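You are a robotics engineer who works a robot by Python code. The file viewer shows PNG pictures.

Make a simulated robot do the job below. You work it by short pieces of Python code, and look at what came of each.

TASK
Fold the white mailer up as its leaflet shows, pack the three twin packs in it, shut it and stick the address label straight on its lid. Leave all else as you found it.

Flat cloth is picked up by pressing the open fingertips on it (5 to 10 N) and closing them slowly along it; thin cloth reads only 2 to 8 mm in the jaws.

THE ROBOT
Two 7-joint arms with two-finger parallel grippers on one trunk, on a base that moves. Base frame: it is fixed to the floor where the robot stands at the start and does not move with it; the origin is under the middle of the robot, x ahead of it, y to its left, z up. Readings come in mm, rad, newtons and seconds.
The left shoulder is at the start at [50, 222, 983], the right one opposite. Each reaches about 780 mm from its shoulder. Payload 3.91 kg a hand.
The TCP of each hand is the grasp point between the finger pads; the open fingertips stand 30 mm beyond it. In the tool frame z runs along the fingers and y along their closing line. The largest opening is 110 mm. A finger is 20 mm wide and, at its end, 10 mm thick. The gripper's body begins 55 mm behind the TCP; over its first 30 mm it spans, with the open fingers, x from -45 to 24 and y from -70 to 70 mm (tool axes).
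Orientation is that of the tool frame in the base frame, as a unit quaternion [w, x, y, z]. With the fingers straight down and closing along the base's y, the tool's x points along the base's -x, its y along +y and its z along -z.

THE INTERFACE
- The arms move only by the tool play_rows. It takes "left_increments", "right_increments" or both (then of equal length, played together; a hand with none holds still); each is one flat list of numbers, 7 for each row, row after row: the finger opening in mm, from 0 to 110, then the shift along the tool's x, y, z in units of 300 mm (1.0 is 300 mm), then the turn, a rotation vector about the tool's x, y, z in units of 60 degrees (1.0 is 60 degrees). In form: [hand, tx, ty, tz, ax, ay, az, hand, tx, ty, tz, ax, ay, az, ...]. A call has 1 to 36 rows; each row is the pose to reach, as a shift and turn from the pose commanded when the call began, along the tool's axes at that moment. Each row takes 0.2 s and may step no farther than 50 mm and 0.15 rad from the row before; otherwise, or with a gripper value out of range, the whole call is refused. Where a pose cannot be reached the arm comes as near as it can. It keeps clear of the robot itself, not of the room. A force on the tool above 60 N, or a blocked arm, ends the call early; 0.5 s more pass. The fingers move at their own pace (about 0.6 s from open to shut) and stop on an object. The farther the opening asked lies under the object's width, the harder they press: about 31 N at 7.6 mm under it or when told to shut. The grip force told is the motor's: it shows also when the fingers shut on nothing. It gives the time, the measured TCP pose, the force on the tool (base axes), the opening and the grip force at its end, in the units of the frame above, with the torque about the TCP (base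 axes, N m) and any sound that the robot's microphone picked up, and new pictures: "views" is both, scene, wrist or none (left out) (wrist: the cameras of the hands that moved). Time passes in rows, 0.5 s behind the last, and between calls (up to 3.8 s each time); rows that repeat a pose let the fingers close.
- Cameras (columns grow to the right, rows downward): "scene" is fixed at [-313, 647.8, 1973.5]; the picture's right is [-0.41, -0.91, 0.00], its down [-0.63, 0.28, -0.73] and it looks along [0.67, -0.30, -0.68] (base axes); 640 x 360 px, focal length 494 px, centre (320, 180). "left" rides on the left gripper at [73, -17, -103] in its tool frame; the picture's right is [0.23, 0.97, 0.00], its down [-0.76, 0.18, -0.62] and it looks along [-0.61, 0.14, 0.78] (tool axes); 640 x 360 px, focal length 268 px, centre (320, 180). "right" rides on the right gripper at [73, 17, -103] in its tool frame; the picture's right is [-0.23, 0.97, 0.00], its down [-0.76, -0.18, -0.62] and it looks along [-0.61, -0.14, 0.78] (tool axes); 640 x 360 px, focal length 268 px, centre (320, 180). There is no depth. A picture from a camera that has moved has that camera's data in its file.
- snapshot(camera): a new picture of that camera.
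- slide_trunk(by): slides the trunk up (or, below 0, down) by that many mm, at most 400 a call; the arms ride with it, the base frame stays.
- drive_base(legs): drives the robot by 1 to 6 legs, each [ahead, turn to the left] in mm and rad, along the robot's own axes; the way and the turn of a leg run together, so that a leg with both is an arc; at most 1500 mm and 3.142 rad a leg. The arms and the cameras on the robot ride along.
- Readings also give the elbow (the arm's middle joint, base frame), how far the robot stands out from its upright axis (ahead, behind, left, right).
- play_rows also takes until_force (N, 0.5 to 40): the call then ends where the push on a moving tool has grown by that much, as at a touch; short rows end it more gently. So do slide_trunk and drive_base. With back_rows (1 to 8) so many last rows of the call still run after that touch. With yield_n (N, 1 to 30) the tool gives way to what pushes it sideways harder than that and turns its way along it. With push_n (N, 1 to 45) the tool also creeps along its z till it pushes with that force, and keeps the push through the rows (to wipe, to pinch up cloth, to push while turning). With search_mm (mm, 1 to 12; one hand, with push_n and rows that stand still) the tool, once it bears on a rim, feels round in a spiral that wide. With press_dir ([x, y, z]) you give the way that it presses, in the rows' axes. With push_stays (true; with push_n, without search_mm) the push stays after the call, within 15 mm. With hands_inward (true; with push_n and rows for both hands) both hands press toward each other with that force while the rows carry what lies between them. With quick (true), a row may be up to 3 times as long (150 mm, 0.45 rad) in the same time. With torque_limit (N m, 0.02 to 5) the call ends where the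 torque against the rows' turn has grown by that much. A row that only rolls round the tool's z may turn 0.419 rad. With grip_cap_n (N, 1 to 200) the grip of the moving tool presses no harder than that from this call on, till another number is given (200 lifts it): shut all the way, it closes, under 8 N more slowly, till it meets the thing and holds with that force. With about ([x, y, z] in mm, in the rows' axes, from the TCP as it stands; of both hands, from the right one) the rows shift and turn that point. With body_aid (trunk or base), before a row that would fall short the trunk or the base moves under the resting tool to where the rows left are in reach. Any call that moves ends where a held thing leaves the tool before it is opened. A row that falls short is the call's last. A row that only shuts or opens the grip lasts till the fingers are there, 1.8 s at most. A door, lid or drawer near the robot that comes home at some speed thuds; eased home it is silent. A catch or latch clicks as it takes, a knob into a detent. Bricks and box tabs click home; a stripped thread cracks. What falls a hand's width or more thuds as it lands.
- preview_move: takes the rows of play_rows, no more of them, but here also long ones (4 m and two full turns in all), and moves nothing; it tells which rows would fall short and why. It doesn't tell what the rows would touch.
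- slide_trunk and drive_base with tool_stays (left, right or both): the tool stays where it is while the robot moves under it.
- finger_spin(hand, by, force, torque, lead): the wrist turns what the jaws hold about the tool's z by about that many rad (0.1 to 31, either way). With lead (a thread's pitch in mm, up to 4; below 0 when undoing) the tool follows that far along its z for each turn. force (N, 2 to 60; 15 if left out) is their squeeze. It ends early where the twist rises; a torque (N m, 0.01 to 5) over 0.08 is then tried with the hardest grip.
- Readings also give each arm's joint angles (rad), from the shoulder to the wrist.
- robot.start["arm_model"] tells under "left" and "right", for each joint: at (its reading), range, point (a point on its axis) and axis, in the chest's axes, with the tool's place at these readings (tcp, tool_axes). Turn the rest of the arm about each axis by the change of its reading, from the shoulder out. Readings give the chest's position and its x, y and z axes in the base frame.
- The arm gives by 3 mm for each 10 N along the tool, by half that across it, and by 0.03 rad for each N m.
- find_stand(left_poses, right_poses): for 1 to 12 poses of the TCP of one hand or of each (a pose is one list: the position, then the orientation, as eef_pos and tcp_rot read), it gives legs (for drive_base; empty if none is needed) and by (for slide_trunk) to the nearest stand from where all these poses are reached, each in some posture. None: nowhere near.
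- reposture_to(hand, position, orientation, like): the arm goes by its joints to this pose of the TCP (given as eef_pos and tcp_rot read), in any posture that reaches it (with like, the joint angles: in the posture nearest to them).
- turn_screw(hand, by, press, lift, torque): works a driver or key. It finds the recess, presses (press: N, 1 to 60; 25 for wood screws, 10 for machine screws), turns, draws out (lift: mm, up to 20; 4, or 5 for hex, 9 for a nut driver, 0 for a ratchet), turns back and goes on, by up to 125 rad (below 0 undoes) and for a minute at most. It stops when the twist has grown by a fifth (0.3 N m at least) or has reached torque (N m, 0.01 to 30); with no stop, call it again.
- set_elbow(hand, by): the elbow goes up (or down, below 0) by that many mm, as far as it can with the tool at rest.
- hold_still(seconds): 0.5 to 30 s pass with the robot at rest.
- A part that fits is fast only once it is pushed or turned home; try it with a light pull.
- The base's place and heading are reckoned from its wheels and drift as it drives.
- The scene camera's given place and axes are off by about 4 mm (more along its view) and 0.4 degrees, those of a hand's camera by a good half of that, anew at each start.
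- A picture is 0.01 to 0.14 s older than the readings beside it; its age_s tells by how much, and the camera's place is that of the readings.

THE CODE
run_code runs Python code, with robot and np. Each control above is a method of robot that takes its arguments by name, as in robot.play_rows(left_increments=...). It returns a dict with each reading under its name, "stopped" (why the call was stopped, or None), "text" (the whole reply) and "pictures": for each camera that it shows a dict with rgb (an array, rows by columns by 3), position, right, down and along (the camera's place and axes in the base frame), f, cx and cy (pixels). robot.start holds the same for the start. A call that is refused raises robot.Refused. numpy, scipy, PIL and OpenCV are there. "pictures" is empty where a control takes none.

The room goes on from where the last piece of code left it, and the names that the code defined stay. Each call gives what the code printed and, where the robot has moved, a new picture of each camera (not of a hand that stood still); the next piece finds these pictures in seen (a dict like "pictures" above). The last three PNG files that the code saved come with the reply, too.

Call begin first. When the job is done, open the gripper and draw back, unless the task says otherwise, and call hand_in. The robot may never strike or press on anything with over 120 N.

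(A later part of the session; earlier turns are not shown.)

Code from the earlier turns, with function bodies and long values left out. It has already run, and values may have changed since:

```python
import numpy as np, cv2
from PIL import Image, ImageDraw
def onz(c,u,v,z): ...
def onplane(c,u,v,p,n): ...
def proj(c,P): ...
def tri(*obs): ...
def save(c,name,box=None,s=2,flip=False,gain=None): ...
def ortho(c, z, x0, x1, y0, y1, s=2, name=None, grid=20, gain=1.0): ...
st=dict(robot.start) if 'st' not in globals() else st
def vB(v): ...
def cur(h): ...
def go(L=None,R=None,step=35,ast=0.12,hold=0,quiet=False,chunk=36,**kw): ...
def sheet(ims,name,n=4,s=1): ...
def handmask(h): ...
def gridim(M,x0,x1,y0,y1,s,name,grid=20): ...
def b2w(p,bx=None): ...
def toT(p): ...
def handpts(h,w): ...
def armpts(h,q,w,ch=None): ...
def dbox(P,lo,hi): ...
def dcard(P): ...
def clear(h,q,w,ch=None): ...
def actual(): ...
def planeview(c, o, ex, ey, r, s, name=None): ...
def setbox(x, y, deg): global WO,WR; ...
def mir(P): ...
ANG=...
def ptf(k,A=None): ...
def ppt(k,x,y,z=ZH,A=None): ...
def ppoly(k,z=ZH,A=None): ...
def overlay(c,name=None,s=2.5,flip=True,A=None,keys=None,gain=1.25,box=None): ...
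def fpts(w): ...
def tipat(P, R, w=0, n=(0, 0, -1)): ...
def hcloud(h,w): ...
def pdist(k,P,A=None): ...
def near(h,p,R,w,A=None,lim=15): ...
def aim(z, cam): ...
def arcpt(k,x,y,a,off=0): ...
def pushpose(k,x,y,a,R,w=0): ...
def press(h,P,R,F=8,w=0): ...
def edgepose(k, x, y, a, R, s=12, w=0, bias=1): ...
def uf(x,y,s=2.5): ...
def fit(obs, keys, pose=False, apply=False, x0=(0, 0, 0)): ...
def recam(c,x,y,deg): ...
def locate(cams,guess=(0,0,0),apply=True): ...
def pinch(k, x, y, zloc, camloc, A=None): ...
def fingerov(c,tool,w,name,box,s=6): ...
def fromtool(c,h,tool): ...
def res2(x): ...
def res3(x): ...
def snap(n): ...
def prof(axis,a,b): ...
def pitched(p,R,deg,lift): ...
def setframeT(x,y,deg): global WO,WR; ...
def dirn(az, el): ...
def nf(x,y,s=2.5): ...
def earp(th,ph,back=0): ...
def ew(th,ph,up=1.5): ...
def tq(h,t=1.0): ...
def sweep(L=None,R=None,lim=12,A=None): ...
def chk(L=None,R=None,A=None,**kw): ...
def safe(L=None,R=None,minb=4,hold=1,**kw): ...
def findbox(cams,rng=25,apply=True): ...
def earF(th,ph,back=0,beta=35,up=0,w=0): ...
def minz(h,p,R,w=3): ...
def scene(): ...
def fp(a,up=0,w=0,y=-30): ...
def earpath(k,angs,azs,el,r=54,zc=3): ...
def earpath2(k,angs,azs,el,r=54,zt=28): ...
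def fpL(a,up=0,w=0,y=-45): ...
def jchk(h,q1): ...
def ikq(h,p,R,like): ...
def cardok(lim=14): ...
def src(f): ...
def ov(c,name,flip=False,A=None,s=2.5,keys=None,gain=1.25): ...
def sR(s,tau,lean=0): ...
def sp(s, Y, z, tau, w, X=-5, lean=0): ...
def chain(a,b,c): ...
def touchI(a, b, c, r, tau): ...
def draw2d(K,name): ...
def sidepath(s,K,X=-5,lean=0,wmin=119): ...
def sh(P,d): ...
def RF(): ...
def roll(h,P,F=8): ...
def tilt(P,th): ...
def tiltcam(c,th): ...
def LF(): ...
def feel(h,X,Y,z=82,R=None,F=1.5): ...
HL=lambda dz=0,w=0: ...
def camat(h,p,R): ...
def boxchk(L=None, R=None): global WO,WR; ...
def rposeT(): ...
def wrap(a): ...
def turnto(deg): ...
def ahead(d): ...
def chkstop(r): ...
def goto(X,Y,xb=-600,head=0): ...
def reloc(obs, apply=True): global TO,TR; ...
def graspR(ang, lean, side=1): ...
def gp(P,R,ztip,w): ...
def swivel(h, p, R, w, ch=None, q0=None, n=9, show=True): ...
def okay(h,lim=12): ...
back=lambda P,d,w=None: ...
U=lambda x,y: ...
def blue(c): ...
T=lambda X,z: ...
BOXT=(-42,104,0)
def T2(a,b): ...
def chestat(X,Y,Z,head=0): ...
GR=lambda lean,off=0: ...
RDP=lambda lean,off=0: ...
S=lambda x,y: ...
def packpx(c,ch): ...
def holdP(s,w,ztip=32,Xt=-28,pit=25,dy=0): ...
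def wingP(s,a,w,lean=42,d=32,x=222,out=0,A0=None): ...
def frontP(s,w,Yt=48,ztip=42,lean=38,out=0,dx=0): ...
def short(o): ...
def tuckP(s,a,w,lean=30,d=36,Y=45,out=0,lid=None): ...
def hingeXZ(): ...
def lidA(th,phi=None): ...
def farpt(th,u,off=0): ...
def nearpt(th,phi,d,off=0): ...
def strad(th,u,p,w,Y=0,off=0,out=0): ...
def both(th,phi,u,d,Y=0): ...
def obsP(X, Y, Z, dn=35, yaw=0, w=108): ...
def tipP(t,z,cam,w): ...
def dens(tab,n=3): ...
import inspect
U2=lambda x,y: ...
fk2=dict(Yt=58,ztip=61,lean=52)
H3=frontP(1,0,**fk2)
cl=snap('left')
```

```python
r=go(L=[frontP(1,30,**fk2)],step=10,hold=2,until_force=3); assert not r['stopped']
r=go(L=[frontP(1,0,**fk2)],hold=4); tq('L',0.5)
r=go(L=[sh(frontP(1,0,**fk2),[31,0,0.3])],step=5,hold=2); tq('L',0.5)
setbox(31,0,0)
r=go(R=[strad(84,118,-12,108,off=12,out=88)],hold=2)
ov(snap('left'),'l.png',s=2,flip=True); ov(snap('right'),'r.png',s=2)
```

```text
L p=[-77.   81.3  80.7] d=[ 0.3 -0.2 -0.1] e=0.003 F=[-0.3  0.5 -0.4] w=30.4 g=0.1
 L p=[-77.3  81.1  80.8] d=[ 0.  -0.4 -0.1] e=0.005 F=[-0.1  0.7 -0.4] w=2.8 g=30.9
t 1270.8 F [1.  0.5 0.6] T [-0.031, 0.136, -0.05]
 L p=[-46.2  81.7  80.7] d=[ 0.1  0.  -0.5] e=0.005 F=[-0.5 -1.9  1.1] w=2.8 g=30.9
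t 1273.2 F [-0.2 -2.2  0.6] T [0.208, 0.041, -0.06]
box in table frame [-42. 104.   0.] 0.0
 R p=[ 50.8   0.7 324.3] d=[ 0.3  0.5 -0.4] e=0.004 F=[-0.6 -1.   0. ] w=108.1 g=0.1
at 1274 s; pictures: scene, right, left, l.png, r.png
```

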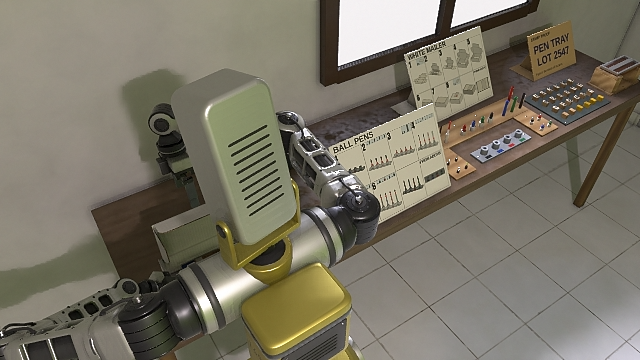

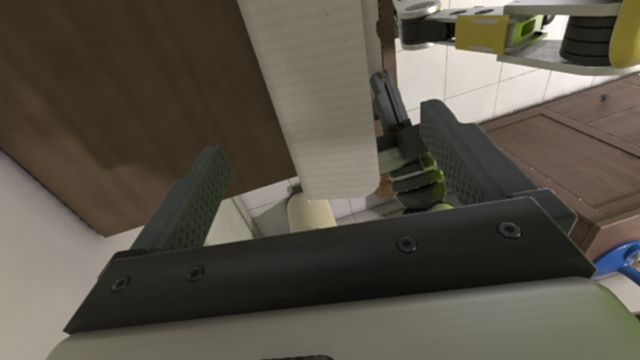

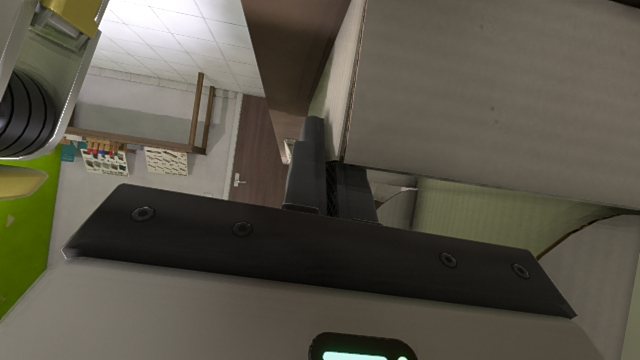

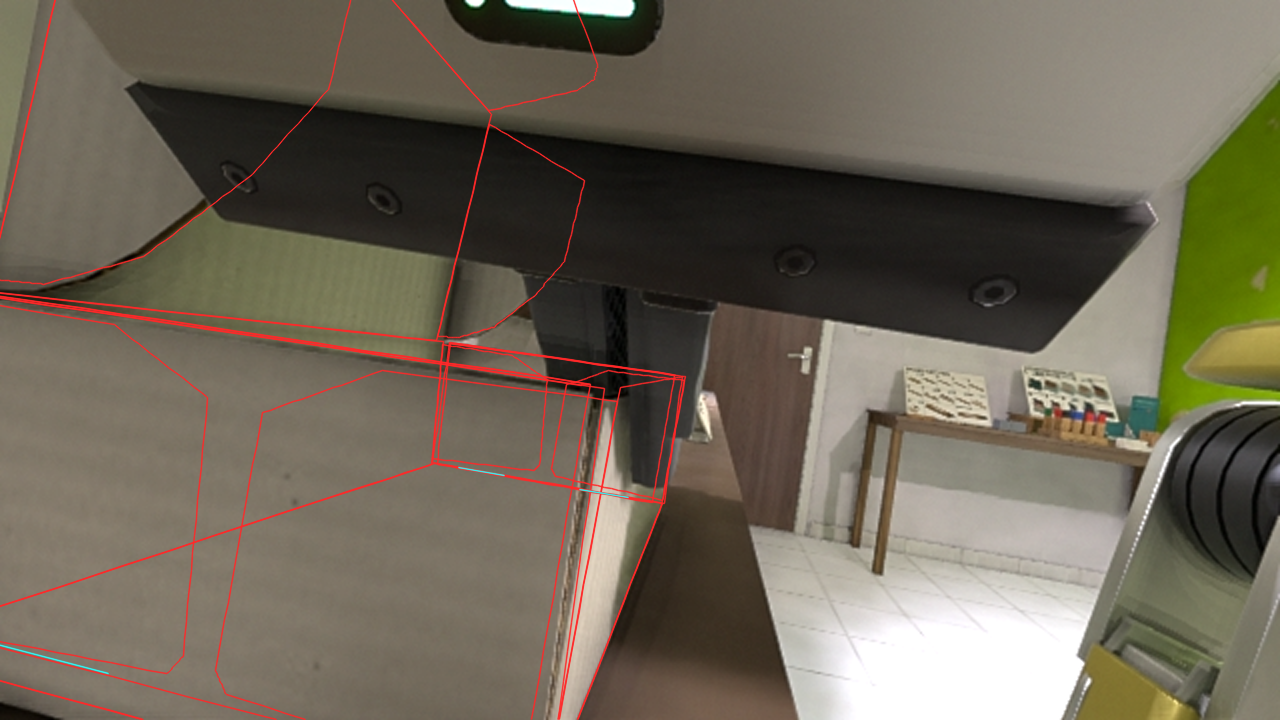

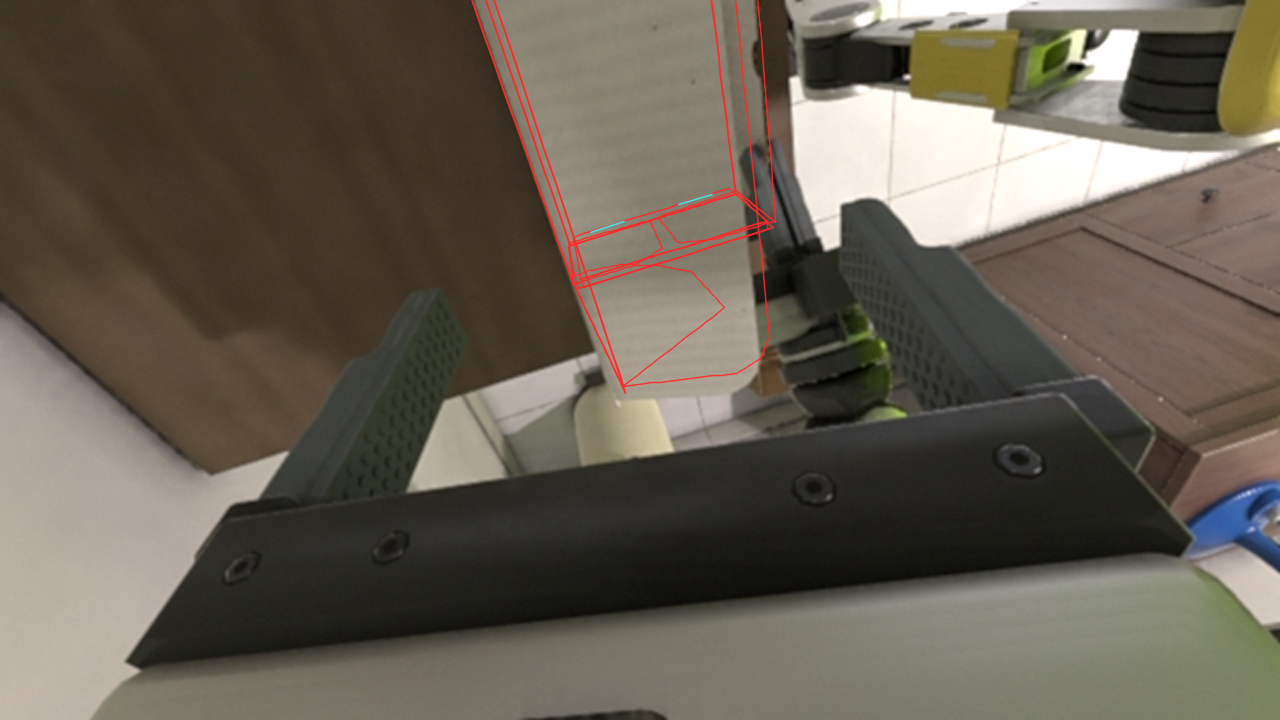

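```python
r=go(R=[strad(85,118,-12,108,off=12)],step=12,hold=1,until_force=3); assert not r['stopped']
for tab in ([(85,118,-12),(75,116,-14)],[(75,116,-14),(65,112,-15)]):
    r=go(R=[strad(th,u,p,108) for th,u,p in dens(tab)],step=6,hold=2); tq('R',1); print('   L',vB(st['left_contact_force']))
    if np.linalg.norm(st['right_contact_force'])>5: break
cl=snap('left'); ov(cl,'l.png',s=2,flip=True,A=lidA(65)); ov(snap('right'),'r.png',s=2,A=lidA(65))
```

```text
R p=[ 34.4  -0.8 238.8] d=[ 0.2 -0.6  0.1] e=0.002 F=[ 0.1 -0.1  0.4] w=108.1 g=0.0
 R p=[  3.7  -0.9 233.7] d=[-0.1 -0.9 -0.3] e=0.006 F=[1.7 0.6 1.3] w=107.9 g=0.2
t 1281.2 F [ 1.3 -0.9  0.7] T [-0.007, -0.05, -0.01]
   L [-1.7  0.4  1. ]
 R p=[-13.5  -1.2 224.7] d=[-0.7 -1.2  0.2] e=0.011 F=[2.5 0.5 1. ] w=108.0 g=1.2
t 1284.1 F [2.6 0.1 1. ] T [-0.001, -0.151, -0.01]
   L [-1.9  0.3  1.1]
at 1284 s; pictures: scene, right, l.png, r.png
```

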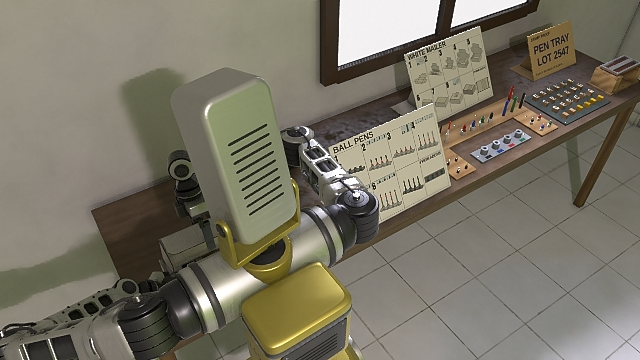

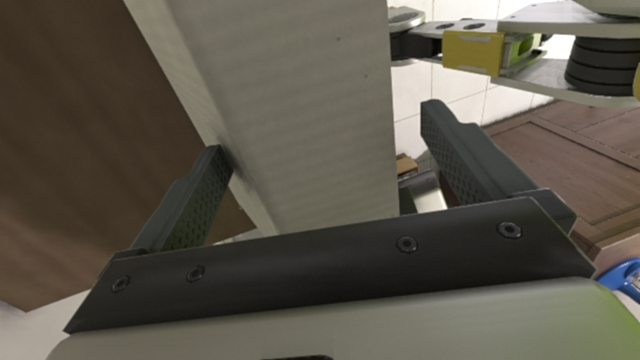

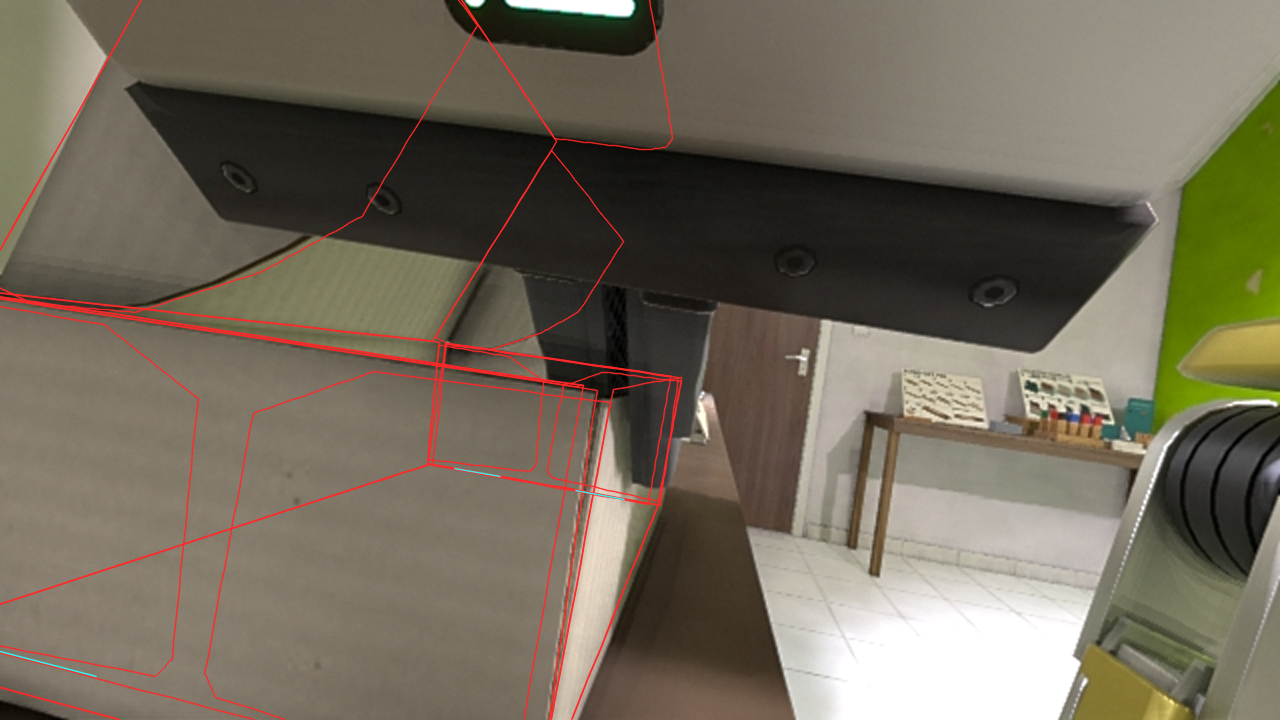

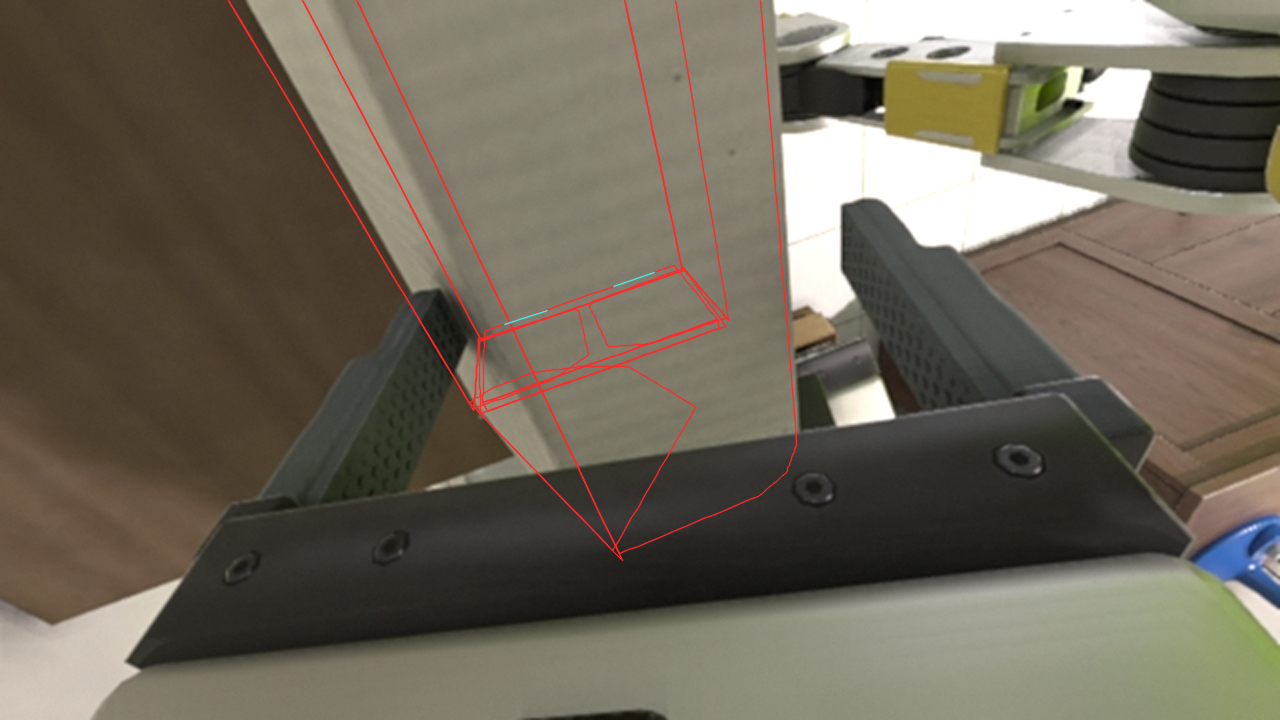

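```python
for tab in ([(65,112,-15),(57,108,-15)],[(57,108,-15),(49,104,-13)]):
    r=go(R=[strad(th,u,p,108) for th,u,p in dens(tab)],step=6,hold=2); tq('R',1.5); print('   L',vB(st['left_contact_force']))
    if np.linalg.norm(st['right_contact_force'])>5.5: break
cl=snap('left'); cr=snap('right'); A=lidA(50); ov(cl,'l.png',s=2,flip=True,A=A); ov(cr,'r.png',s=2,A=A)
```

```text
R p=[-23.7   0.1 213.6] d=[ 0.7  0.1 -0.1] e=0.007 F=[ 1.6 -0.4  1.4] w=108.0 g=0.9
t 1286.9 F [2.  0.5 1.1] T [-0.017, -0.119, -0.02]
   L [-2.1  0.5  0.4]
 R p=[-35.7   1.1 200.8] d=[-0.3  1.1  0.6] e=0.006 F=[0.2 0.4 2.3] w=108.2 g=0.7
t 1289.7 F [0.6 0.1 1.6] T [0.033, -0.126, -0.01]
   L [-1.6  0.   0.3]
at 1290 s; pictures: scene, right, l.png, r.png
```

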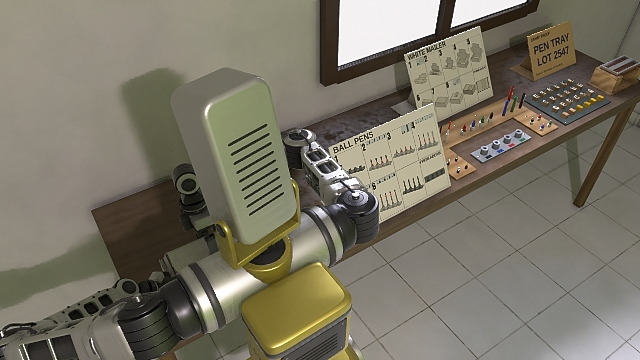

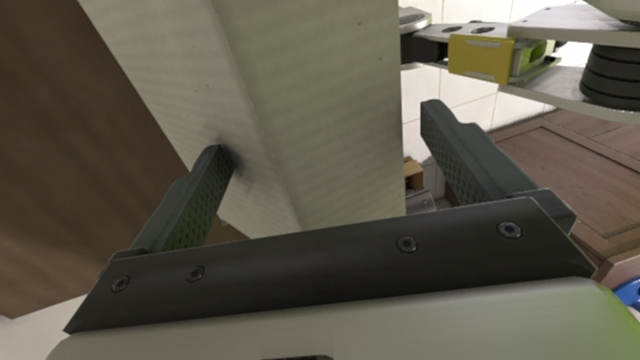

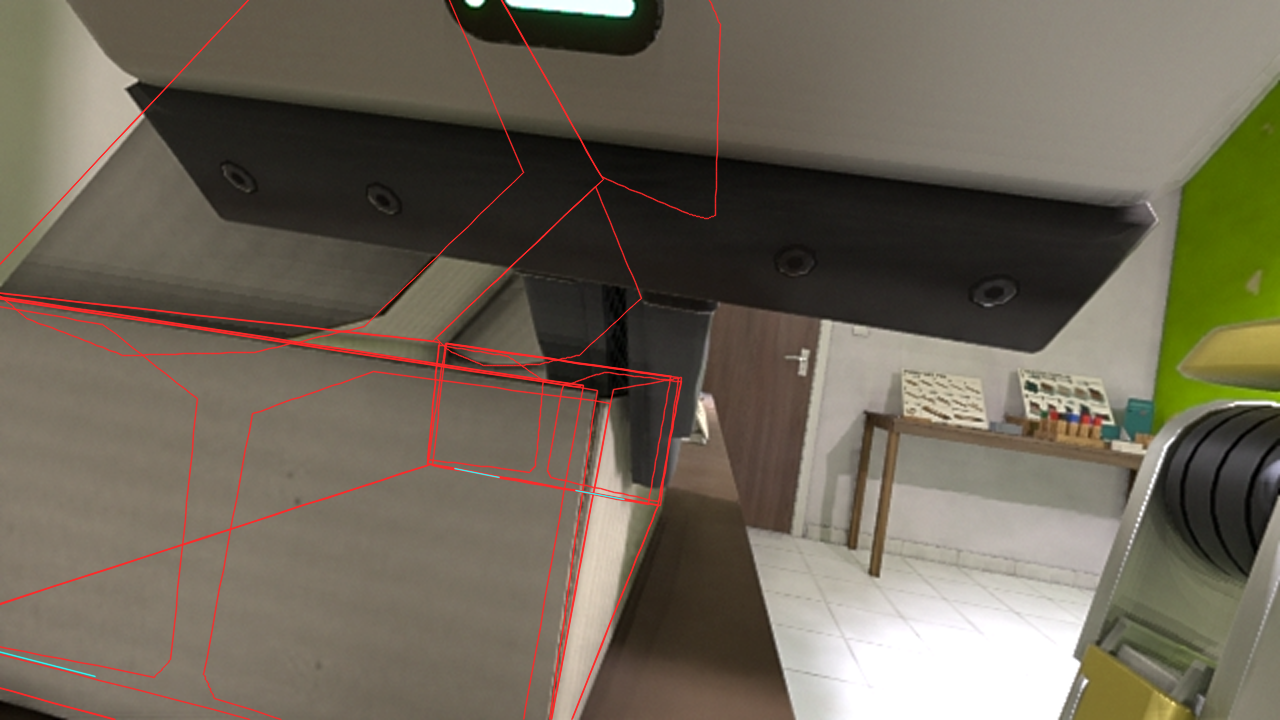

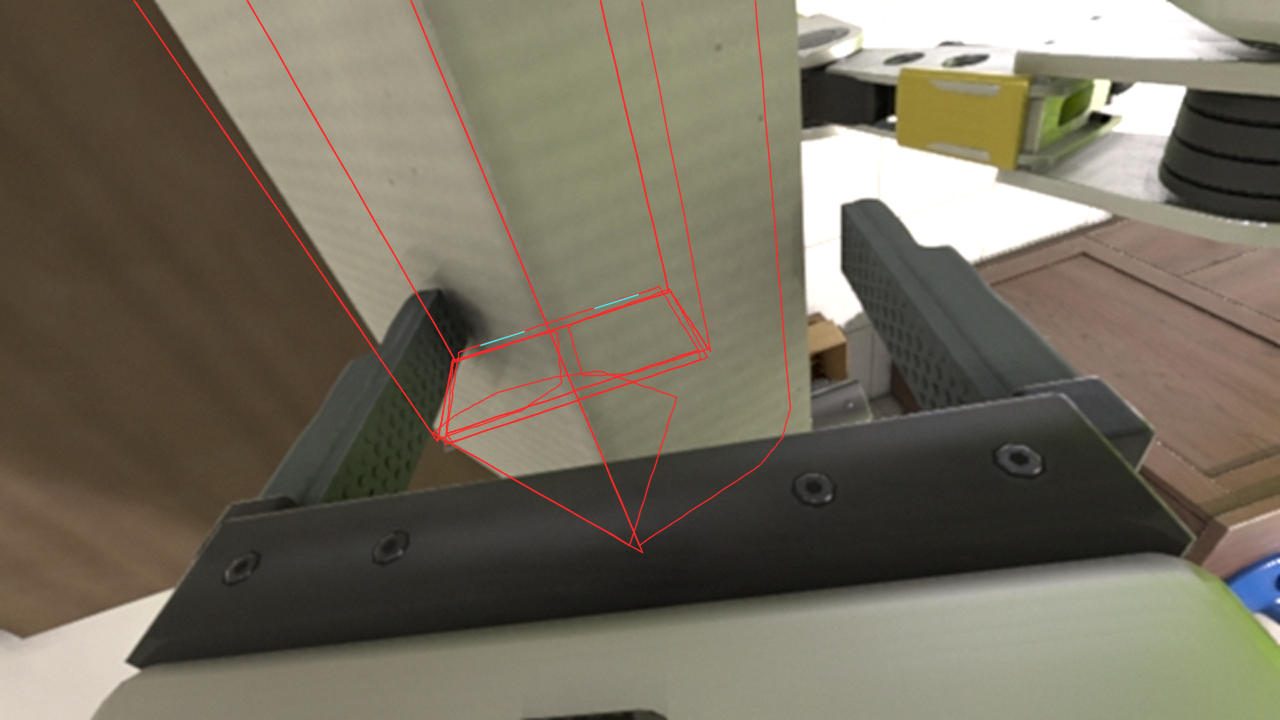

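```python
c0=snap('left')
r=go(L=[frontP(1,14,**fk2)],hold=5); tq('R',1.0); tq('L',0.5)
c1=snap('left'); cr1=snap('right'); sheet([c0,c1,cr,cr1],'cmp.png',n=2,s=1)
```

```text
L p=[-78.4  82.8  80.1] d=[-0.7  0.8 -0.6] e=0.004 F=[-0.6 -0.5 -0.5] w=13.7 g=0.0
t 1292.3 F [1.1 0.  0.9] T [0.024, -0.115, -0.05]
t 1292.8 F [ 0.1  0.2 -0.2] T [0.02, -0.003, 0.0]
at 1293 s; pictures: scene, left, cmp.png
```

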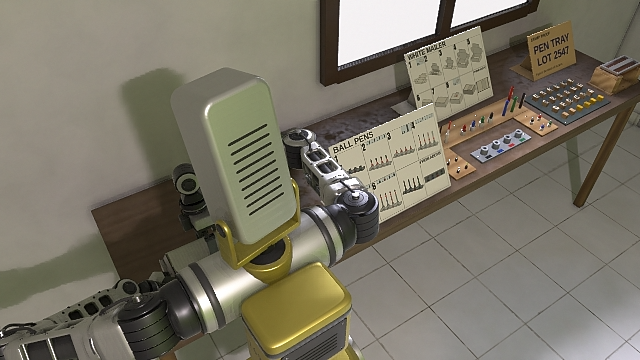

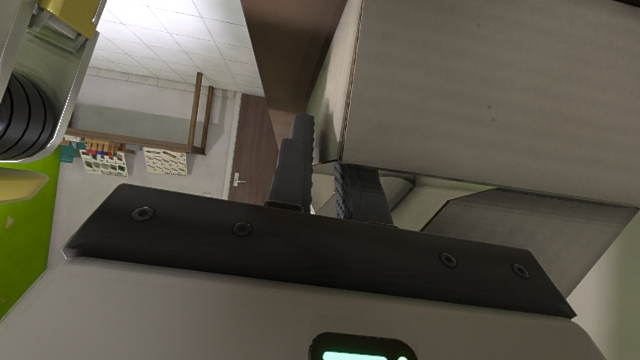

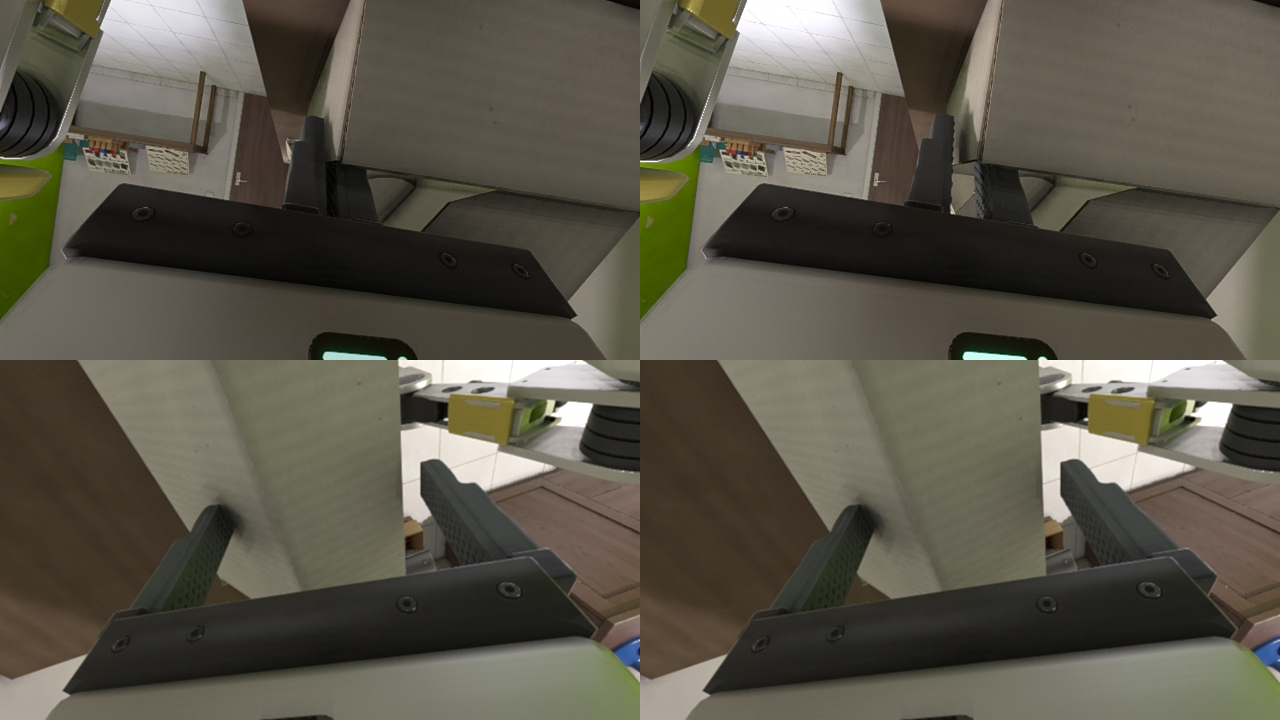

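```python
r=go(L=[frontP(1,14,out=75,**fk2)],step=10,hold=1,until_force=3); assert not r['stopped']
OB=obsP(-72,325,140,dn=27)
r=go(L=[OB],hold=2)
cl=snap('left'); ov(cl,'l.png',s=2,flip=True,A=lidA(51))
def side(c,Y,name,r=(-140,100,0,220),s=5,A=None,pts=()):
    # picture rectified onto the plane y=Y, robot side on the right
    xs=np.arange(r[1],r[0],-1/s); zs=np.arange(r[3],r[2],-1/s); Xg,Zg=np.meshgrid(xs,zs)
    P=np.stack([Xg,np.full_like(Xg,Y),Zg],-1).reshape(-1,3); uv=proj(c,P).reshape(*Xg.shape,2).astype(np.float32)-0.5
    im=cv2.remap(np.clip(c['rgb']*1.35,0,255).astype(np.uint8),uv[...,0],uv[...,1],cv2.INTER_CUBIC)
    px=lambda x,z:(int(round((r[1]-x)*s)),int(round((r[3]-z)*s)))
    for x in range(-300,300,20):
        if r[0]<=x<=r[1]: cv2.line(im,px(x,r[2]),px(x,r[2]+3),(255,255,0),1); cv2.putText(im,str(x),(px(x,0)[0]-12,im.shape[0]-20),0,0.45,(255,255,0),1)
    for z in range(0,400,20):
        if r[2]<=z<=r[3]: cv2.line(im,px(r[1],z),px(r[1]-3,z),(255,255,0),1); cv2.putText(im,str(z),(18,px(0,z)[1]+4),0,0.45,(255,255,0),1)
    if A is not None:
        for k,xs_ in (('B',(73.5,151.5)),('lid',(151.5,295)),('T',(295,368)),('F',(-74,-152))):
            a,b=[ppt(k,x,0,1.5,A) for x in xs_]; cv2.line(im,px(a[0],a[2]),px(b[0],b[2]),(255,0,0),1,cv2.LINE_AA)
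    for p in pts: cv2.circle(im,px(*p),4,(0,255,255),1)
    Image.fromarray(im).save(name)
side(cl,103,'sd.png',A=lidA(51))
```

```text
L p=[-80.2 140.2 128. ] d=[-0.6 -0.4  0.7] e=0.005 F=[-0.2  0.5 -0.4] w=13.7 g=0.0
 L p=[-54.3 199.1 156.7] d=[ 0.5 -0.7 -1.1] e=0.002 F=[-0.  -0.1 -1. ] w=108.3 g=0.0
at 1297 s; pictures: scene, left, l.png, sd.png
```

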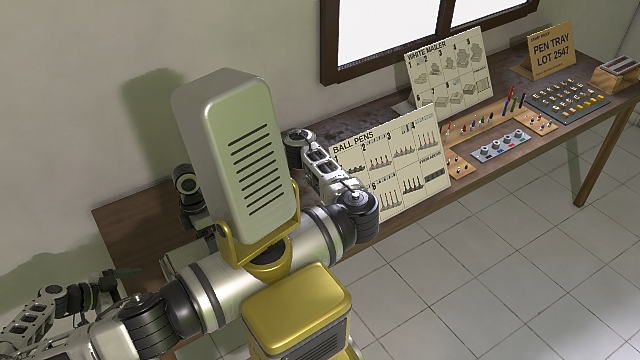

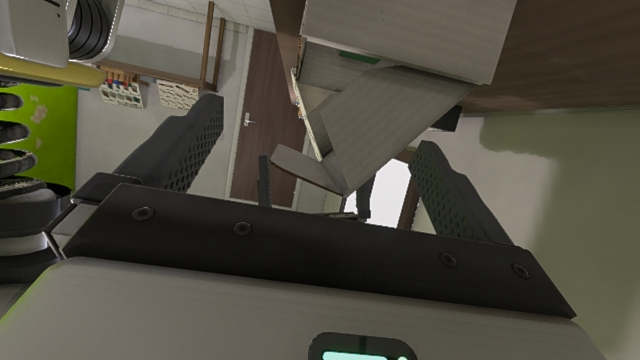

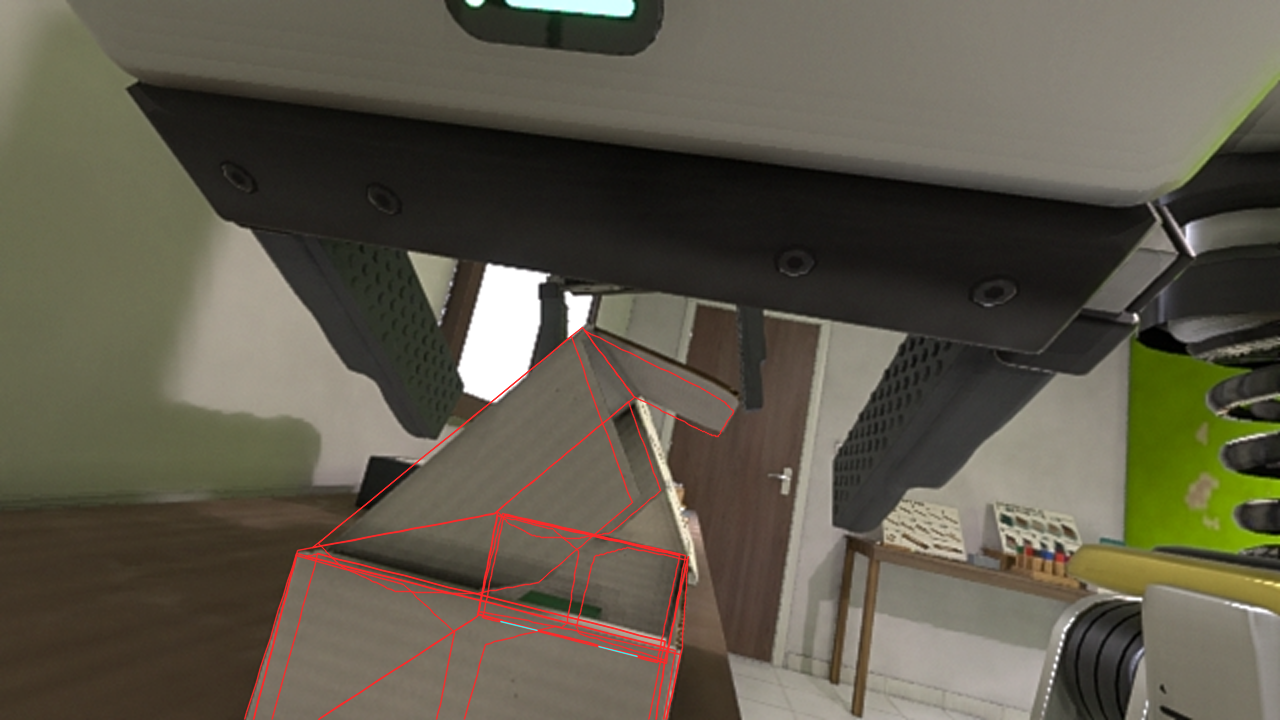

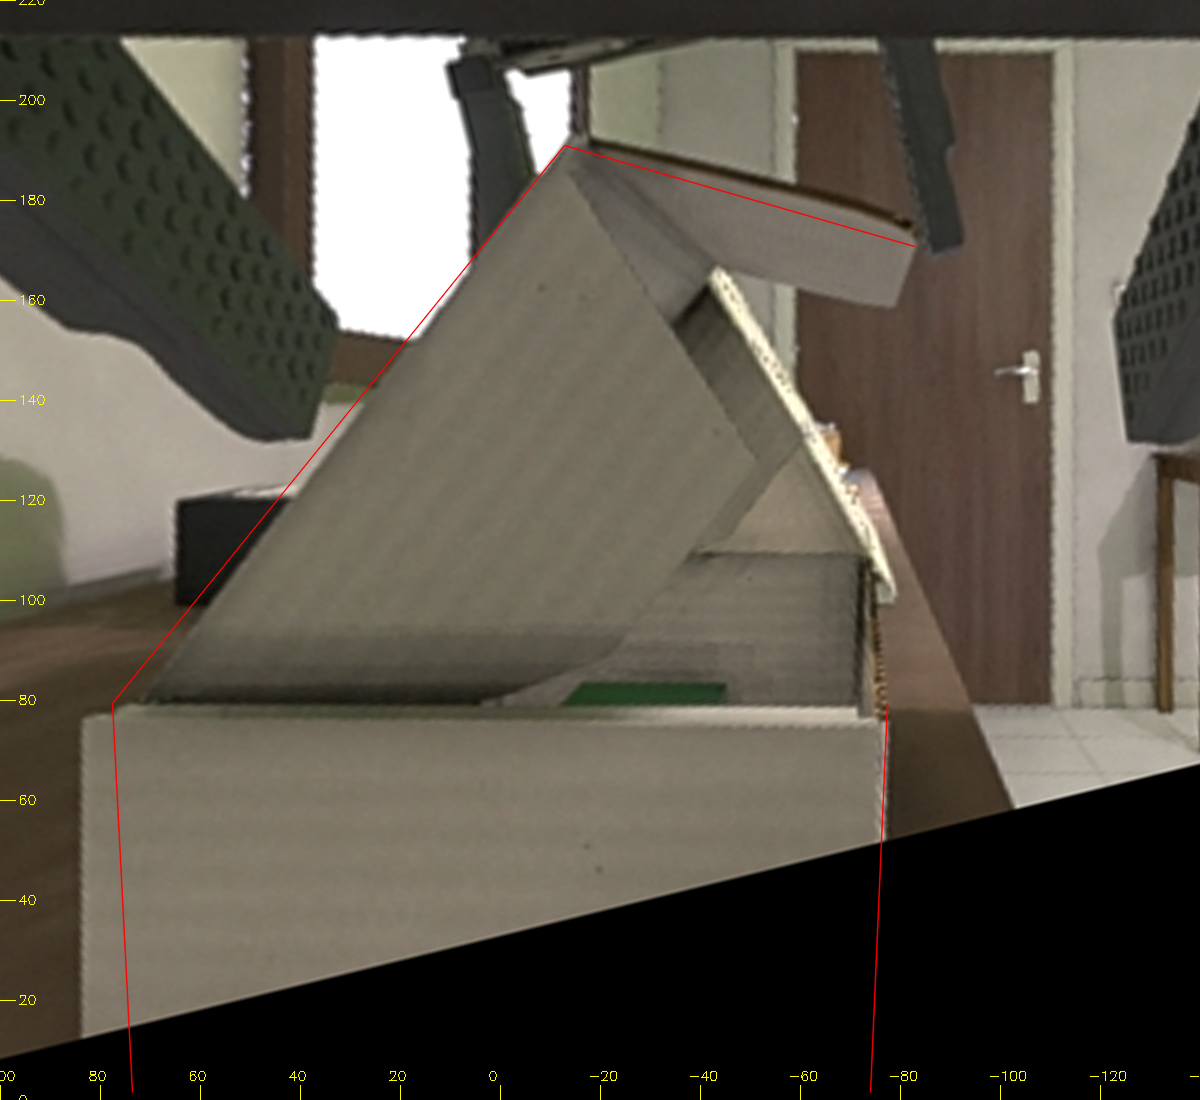

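```python
ANG['B']=92.5; ANG['T']=65; print(hingeXZ(), cur('R')[0], strad(52,99.5,-13,108)[0])
tab=[(52,99.5,-13),(47,93,-14),(42,86,-13),(37,78,-10)]
for th,u,p in dens(tab,2):
    P=strad(th,u,p,108); print(th,u,p,P[0].round(),near('R',*P,lidA(th),lim=25))
```

```text
[70.1 79.4] [-35.4   0.  200.2] [-35.8   0.  200.1]
52.0 99.5 -13.0 [-36.   0. 200.] {'lid:f': 0, 'T:f': 8}
49.5 96.25 -13.5 [-37.   0. 195.] {'lid:f': 0, 'T:f': 9}
47.0 93.0 -14.0 [-37.   0. 191.] {'lid:f': 0, 'T:f': 11}
44.5 89.5 -13.5 [-38.   0. 185.] {'lid:f': 0, 'T:f': 11}
42.0 86.0 -13.0 [-39.   0. 179.] {'lid:f': 0, 'T:f': 11}
39.5 82.0 -11.5 [-39.   0. 173.] {'lid:f': 0, 'T:f': 8}
37.0 78.0 -10.0 [-39.   0. 166.] {'lid:f': 0, 'T:f': 6}
at 1297 s; pictures: none, as the robot has not moved
```

```python
r=go(R=[strad(th,u,p,108) for th,u,p in dens(tab,3)],step=5,hold=2,until_force=4); tq('R',1)
cl=snap('left'); side(cl,103,'sd.png',A=lidA(37))
```

```text
R p=[-38.7  -0.6 166.4] d=[ 0.6 -0.6 -0.1] e=0.007 F=[ 0.7 -0.6  3.3] w=108.1 g=0.1
t 1301.0 F [1.4 0.3 2.5] T [0.011, -0.133, -0.01]
at 1301 s; pictures: scene, right, sd.png
```

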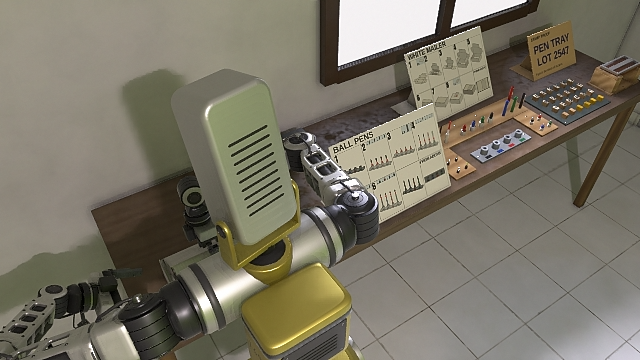

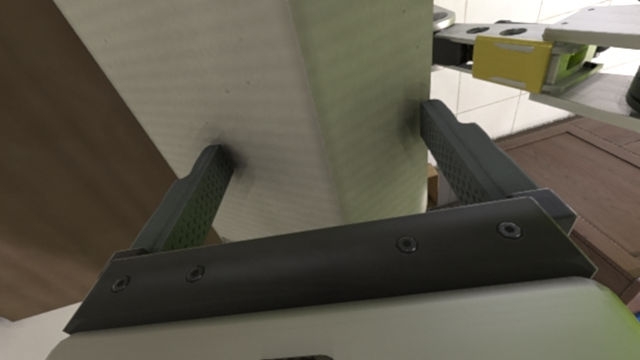

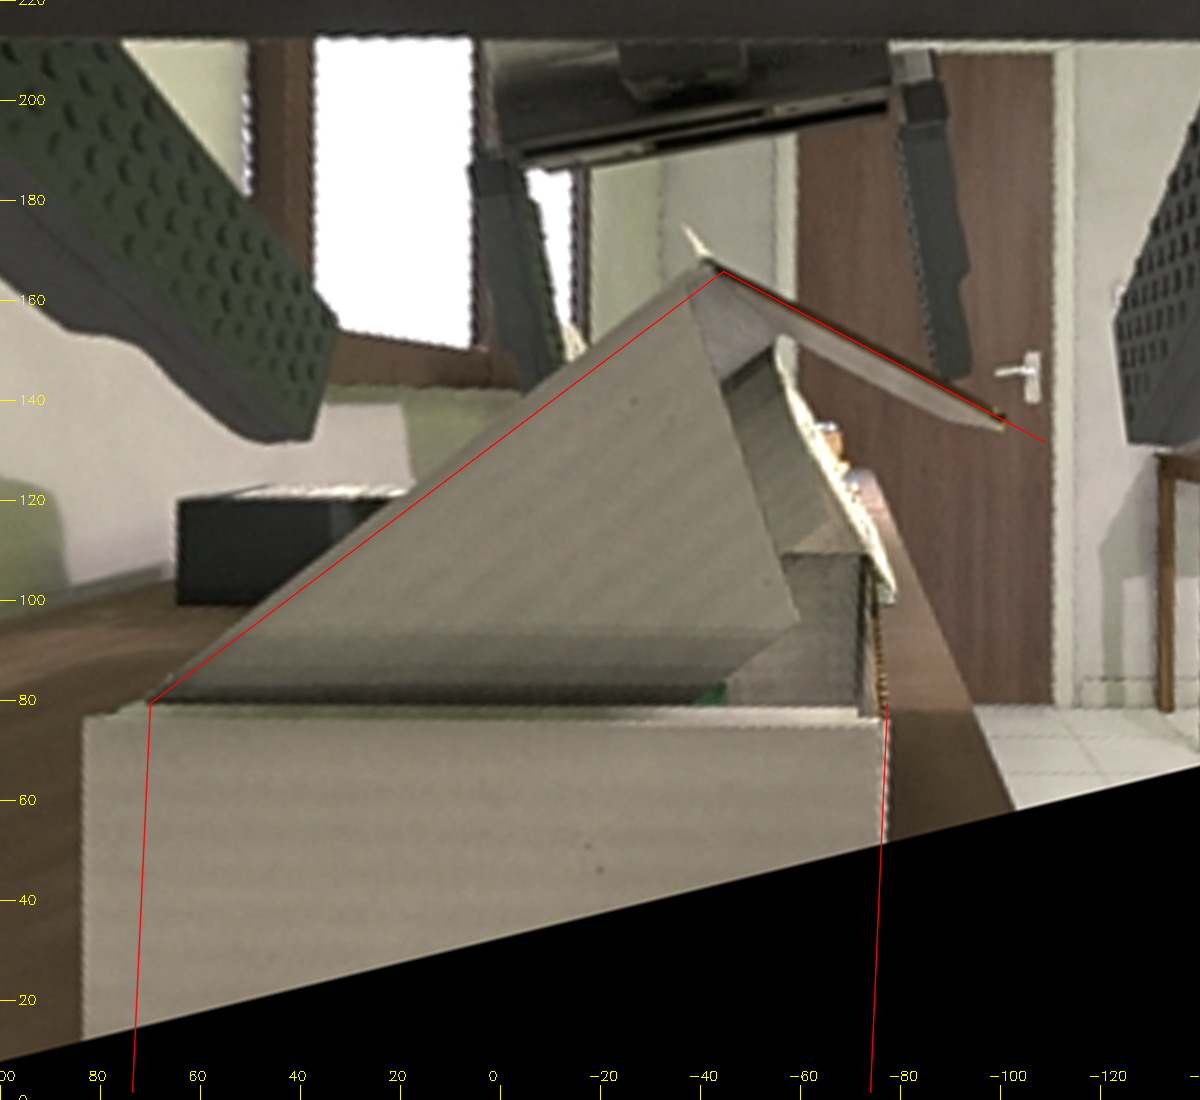

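```python
ims=[]
for phi in (68,75,82,88):
    P=both(37,phi,78,55); print(phi,round(P[2],1),round(np.degrees(np.arcsin(P[1][0,2])),1))
    r=go(R=[P],step=4,ast=0.03,hold=2)
    if np.linalg.norm(st['right_contact_force'])>8 or st['right_grip_force']>15 if 'right_grip_force' in st else False: break
cl=snap('left'); side(cl,103,'sd.png',A=lidA(37,88)); print([k for k in st if 'grip' in k])
```

```text
68 101.7 -6.3
 R p=[-38.9  -0.4 163.2] d=[-0.3 -0.3  0.2] e=0.004 F=[-0.7  0.3  1. ] w=102.2 g=0.1
75 97.6 -3.3
 R p=[-38.5  -0.  162.2] d=[-0.1 -0.   1.9] e=0.005 F=[-0.2 -0.6  1.9] w=96.9 g=0.0
82 93.2 -0.2
 R p=[-38.9  -0.4 158.4] d=[-0.8 -0.3  0.4] e=0.003 F=[-0.1  0.3  0.3] w=93.5 g=1.0
88 89.1 2.3
 R p=[-37.6  -0.4 154.7] d=[-0.4 -0.3 -0.7] e=0.002 F=[-1.2  0.2  1.2] w=89.5 g=0.4
['left_gripper_width', 'right_gripper_width']
at 1305 s; pictures: scene, right, sd.png
```

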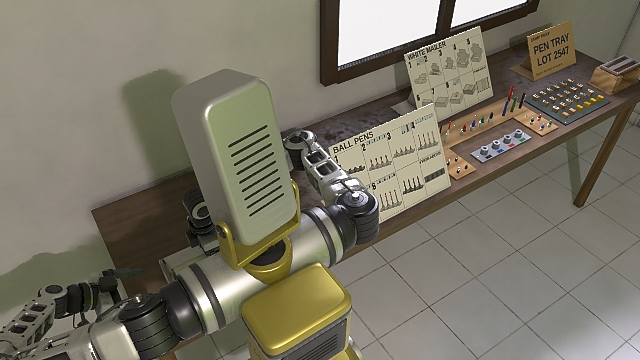

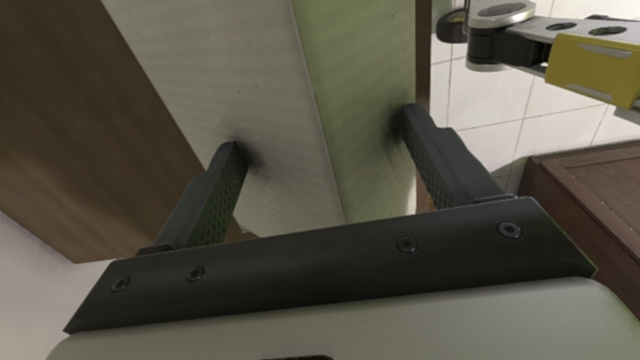

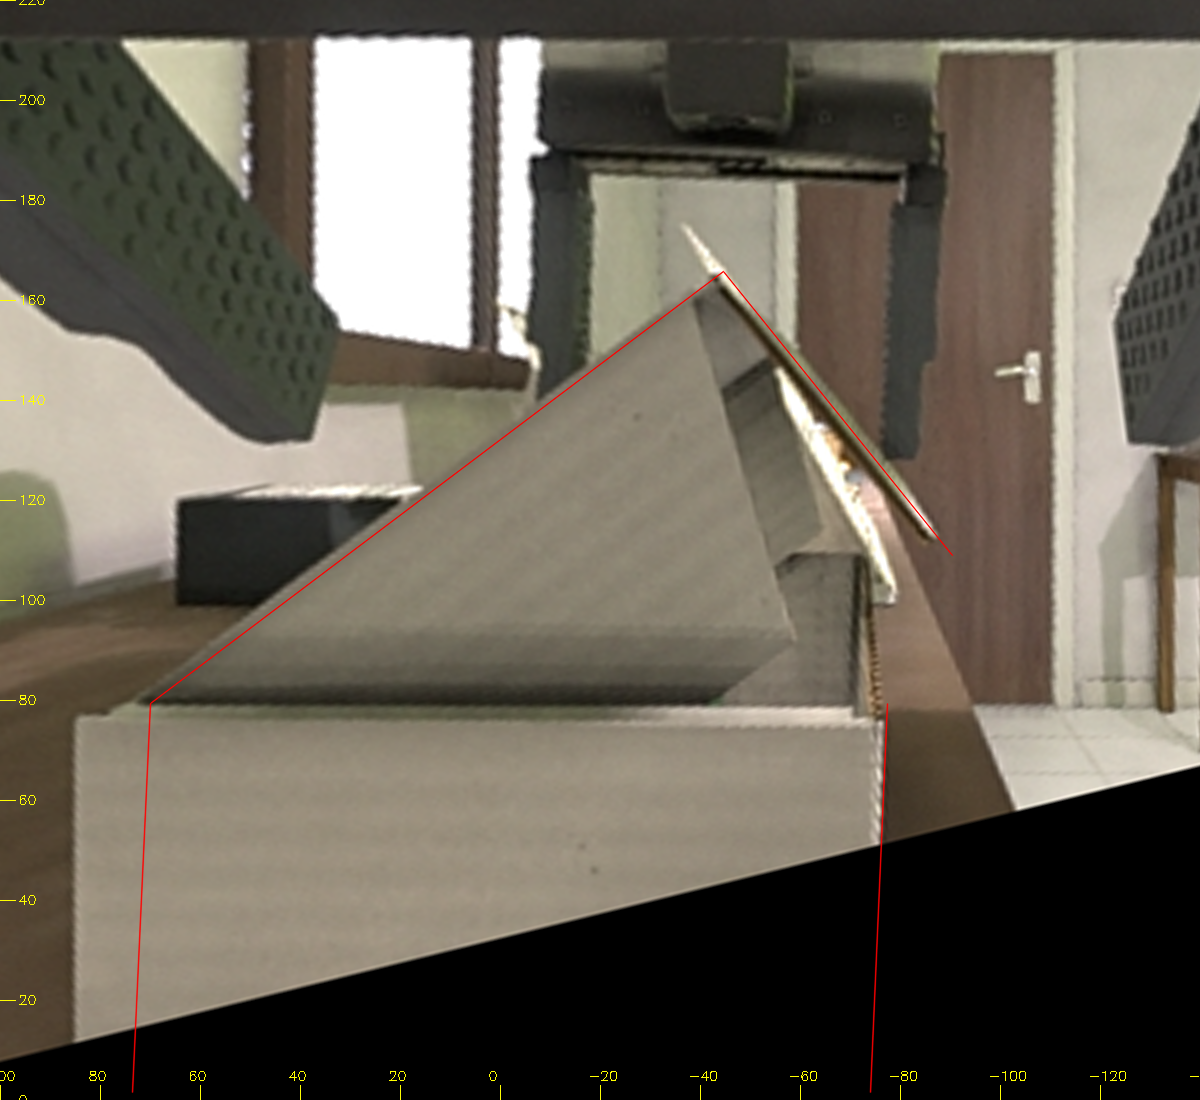

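```python
for phi in (94,100,106):
    P=both(37,phi,78,54); print(phi,round(P[2],1),round(np.degrees(np.arcsin(P[1][0,2])),1))
    r=go(R=[P],step=4,ast=0.03,hold=2)
    if np.linalg.norm(st['right_contact_force'])>8: break
cl=snap('left'); side(cl,103,'sd.png',A=lidA(37,106)); ov(snap('right'),'r.png',s=2,A=lidA(37,106))
```

```text
94 84.1 4.3
 R p=[-34.8   0.1 155.4] d=[0.6 0.1 1. ] e=0.005 F=[-2.  -1.2  2.1] w=84.4 g=0.1
100 79.6 6.6
 R p=[-33.7   0.  153.9] d=[0.4 0.  0.8] e=0.003 F=[-1.   0.2  1.3] w=77.5 g=1.2
106 74.9 9.0
 R p=[-33.8   0.3 152. ] d=[-0.8  0.3  0.6] e=0.004 F=[-1.7  0.4  1.8] w=74.9 g=1.0
at 1309 s; pictures: scene, right, sd.png, r.png
```

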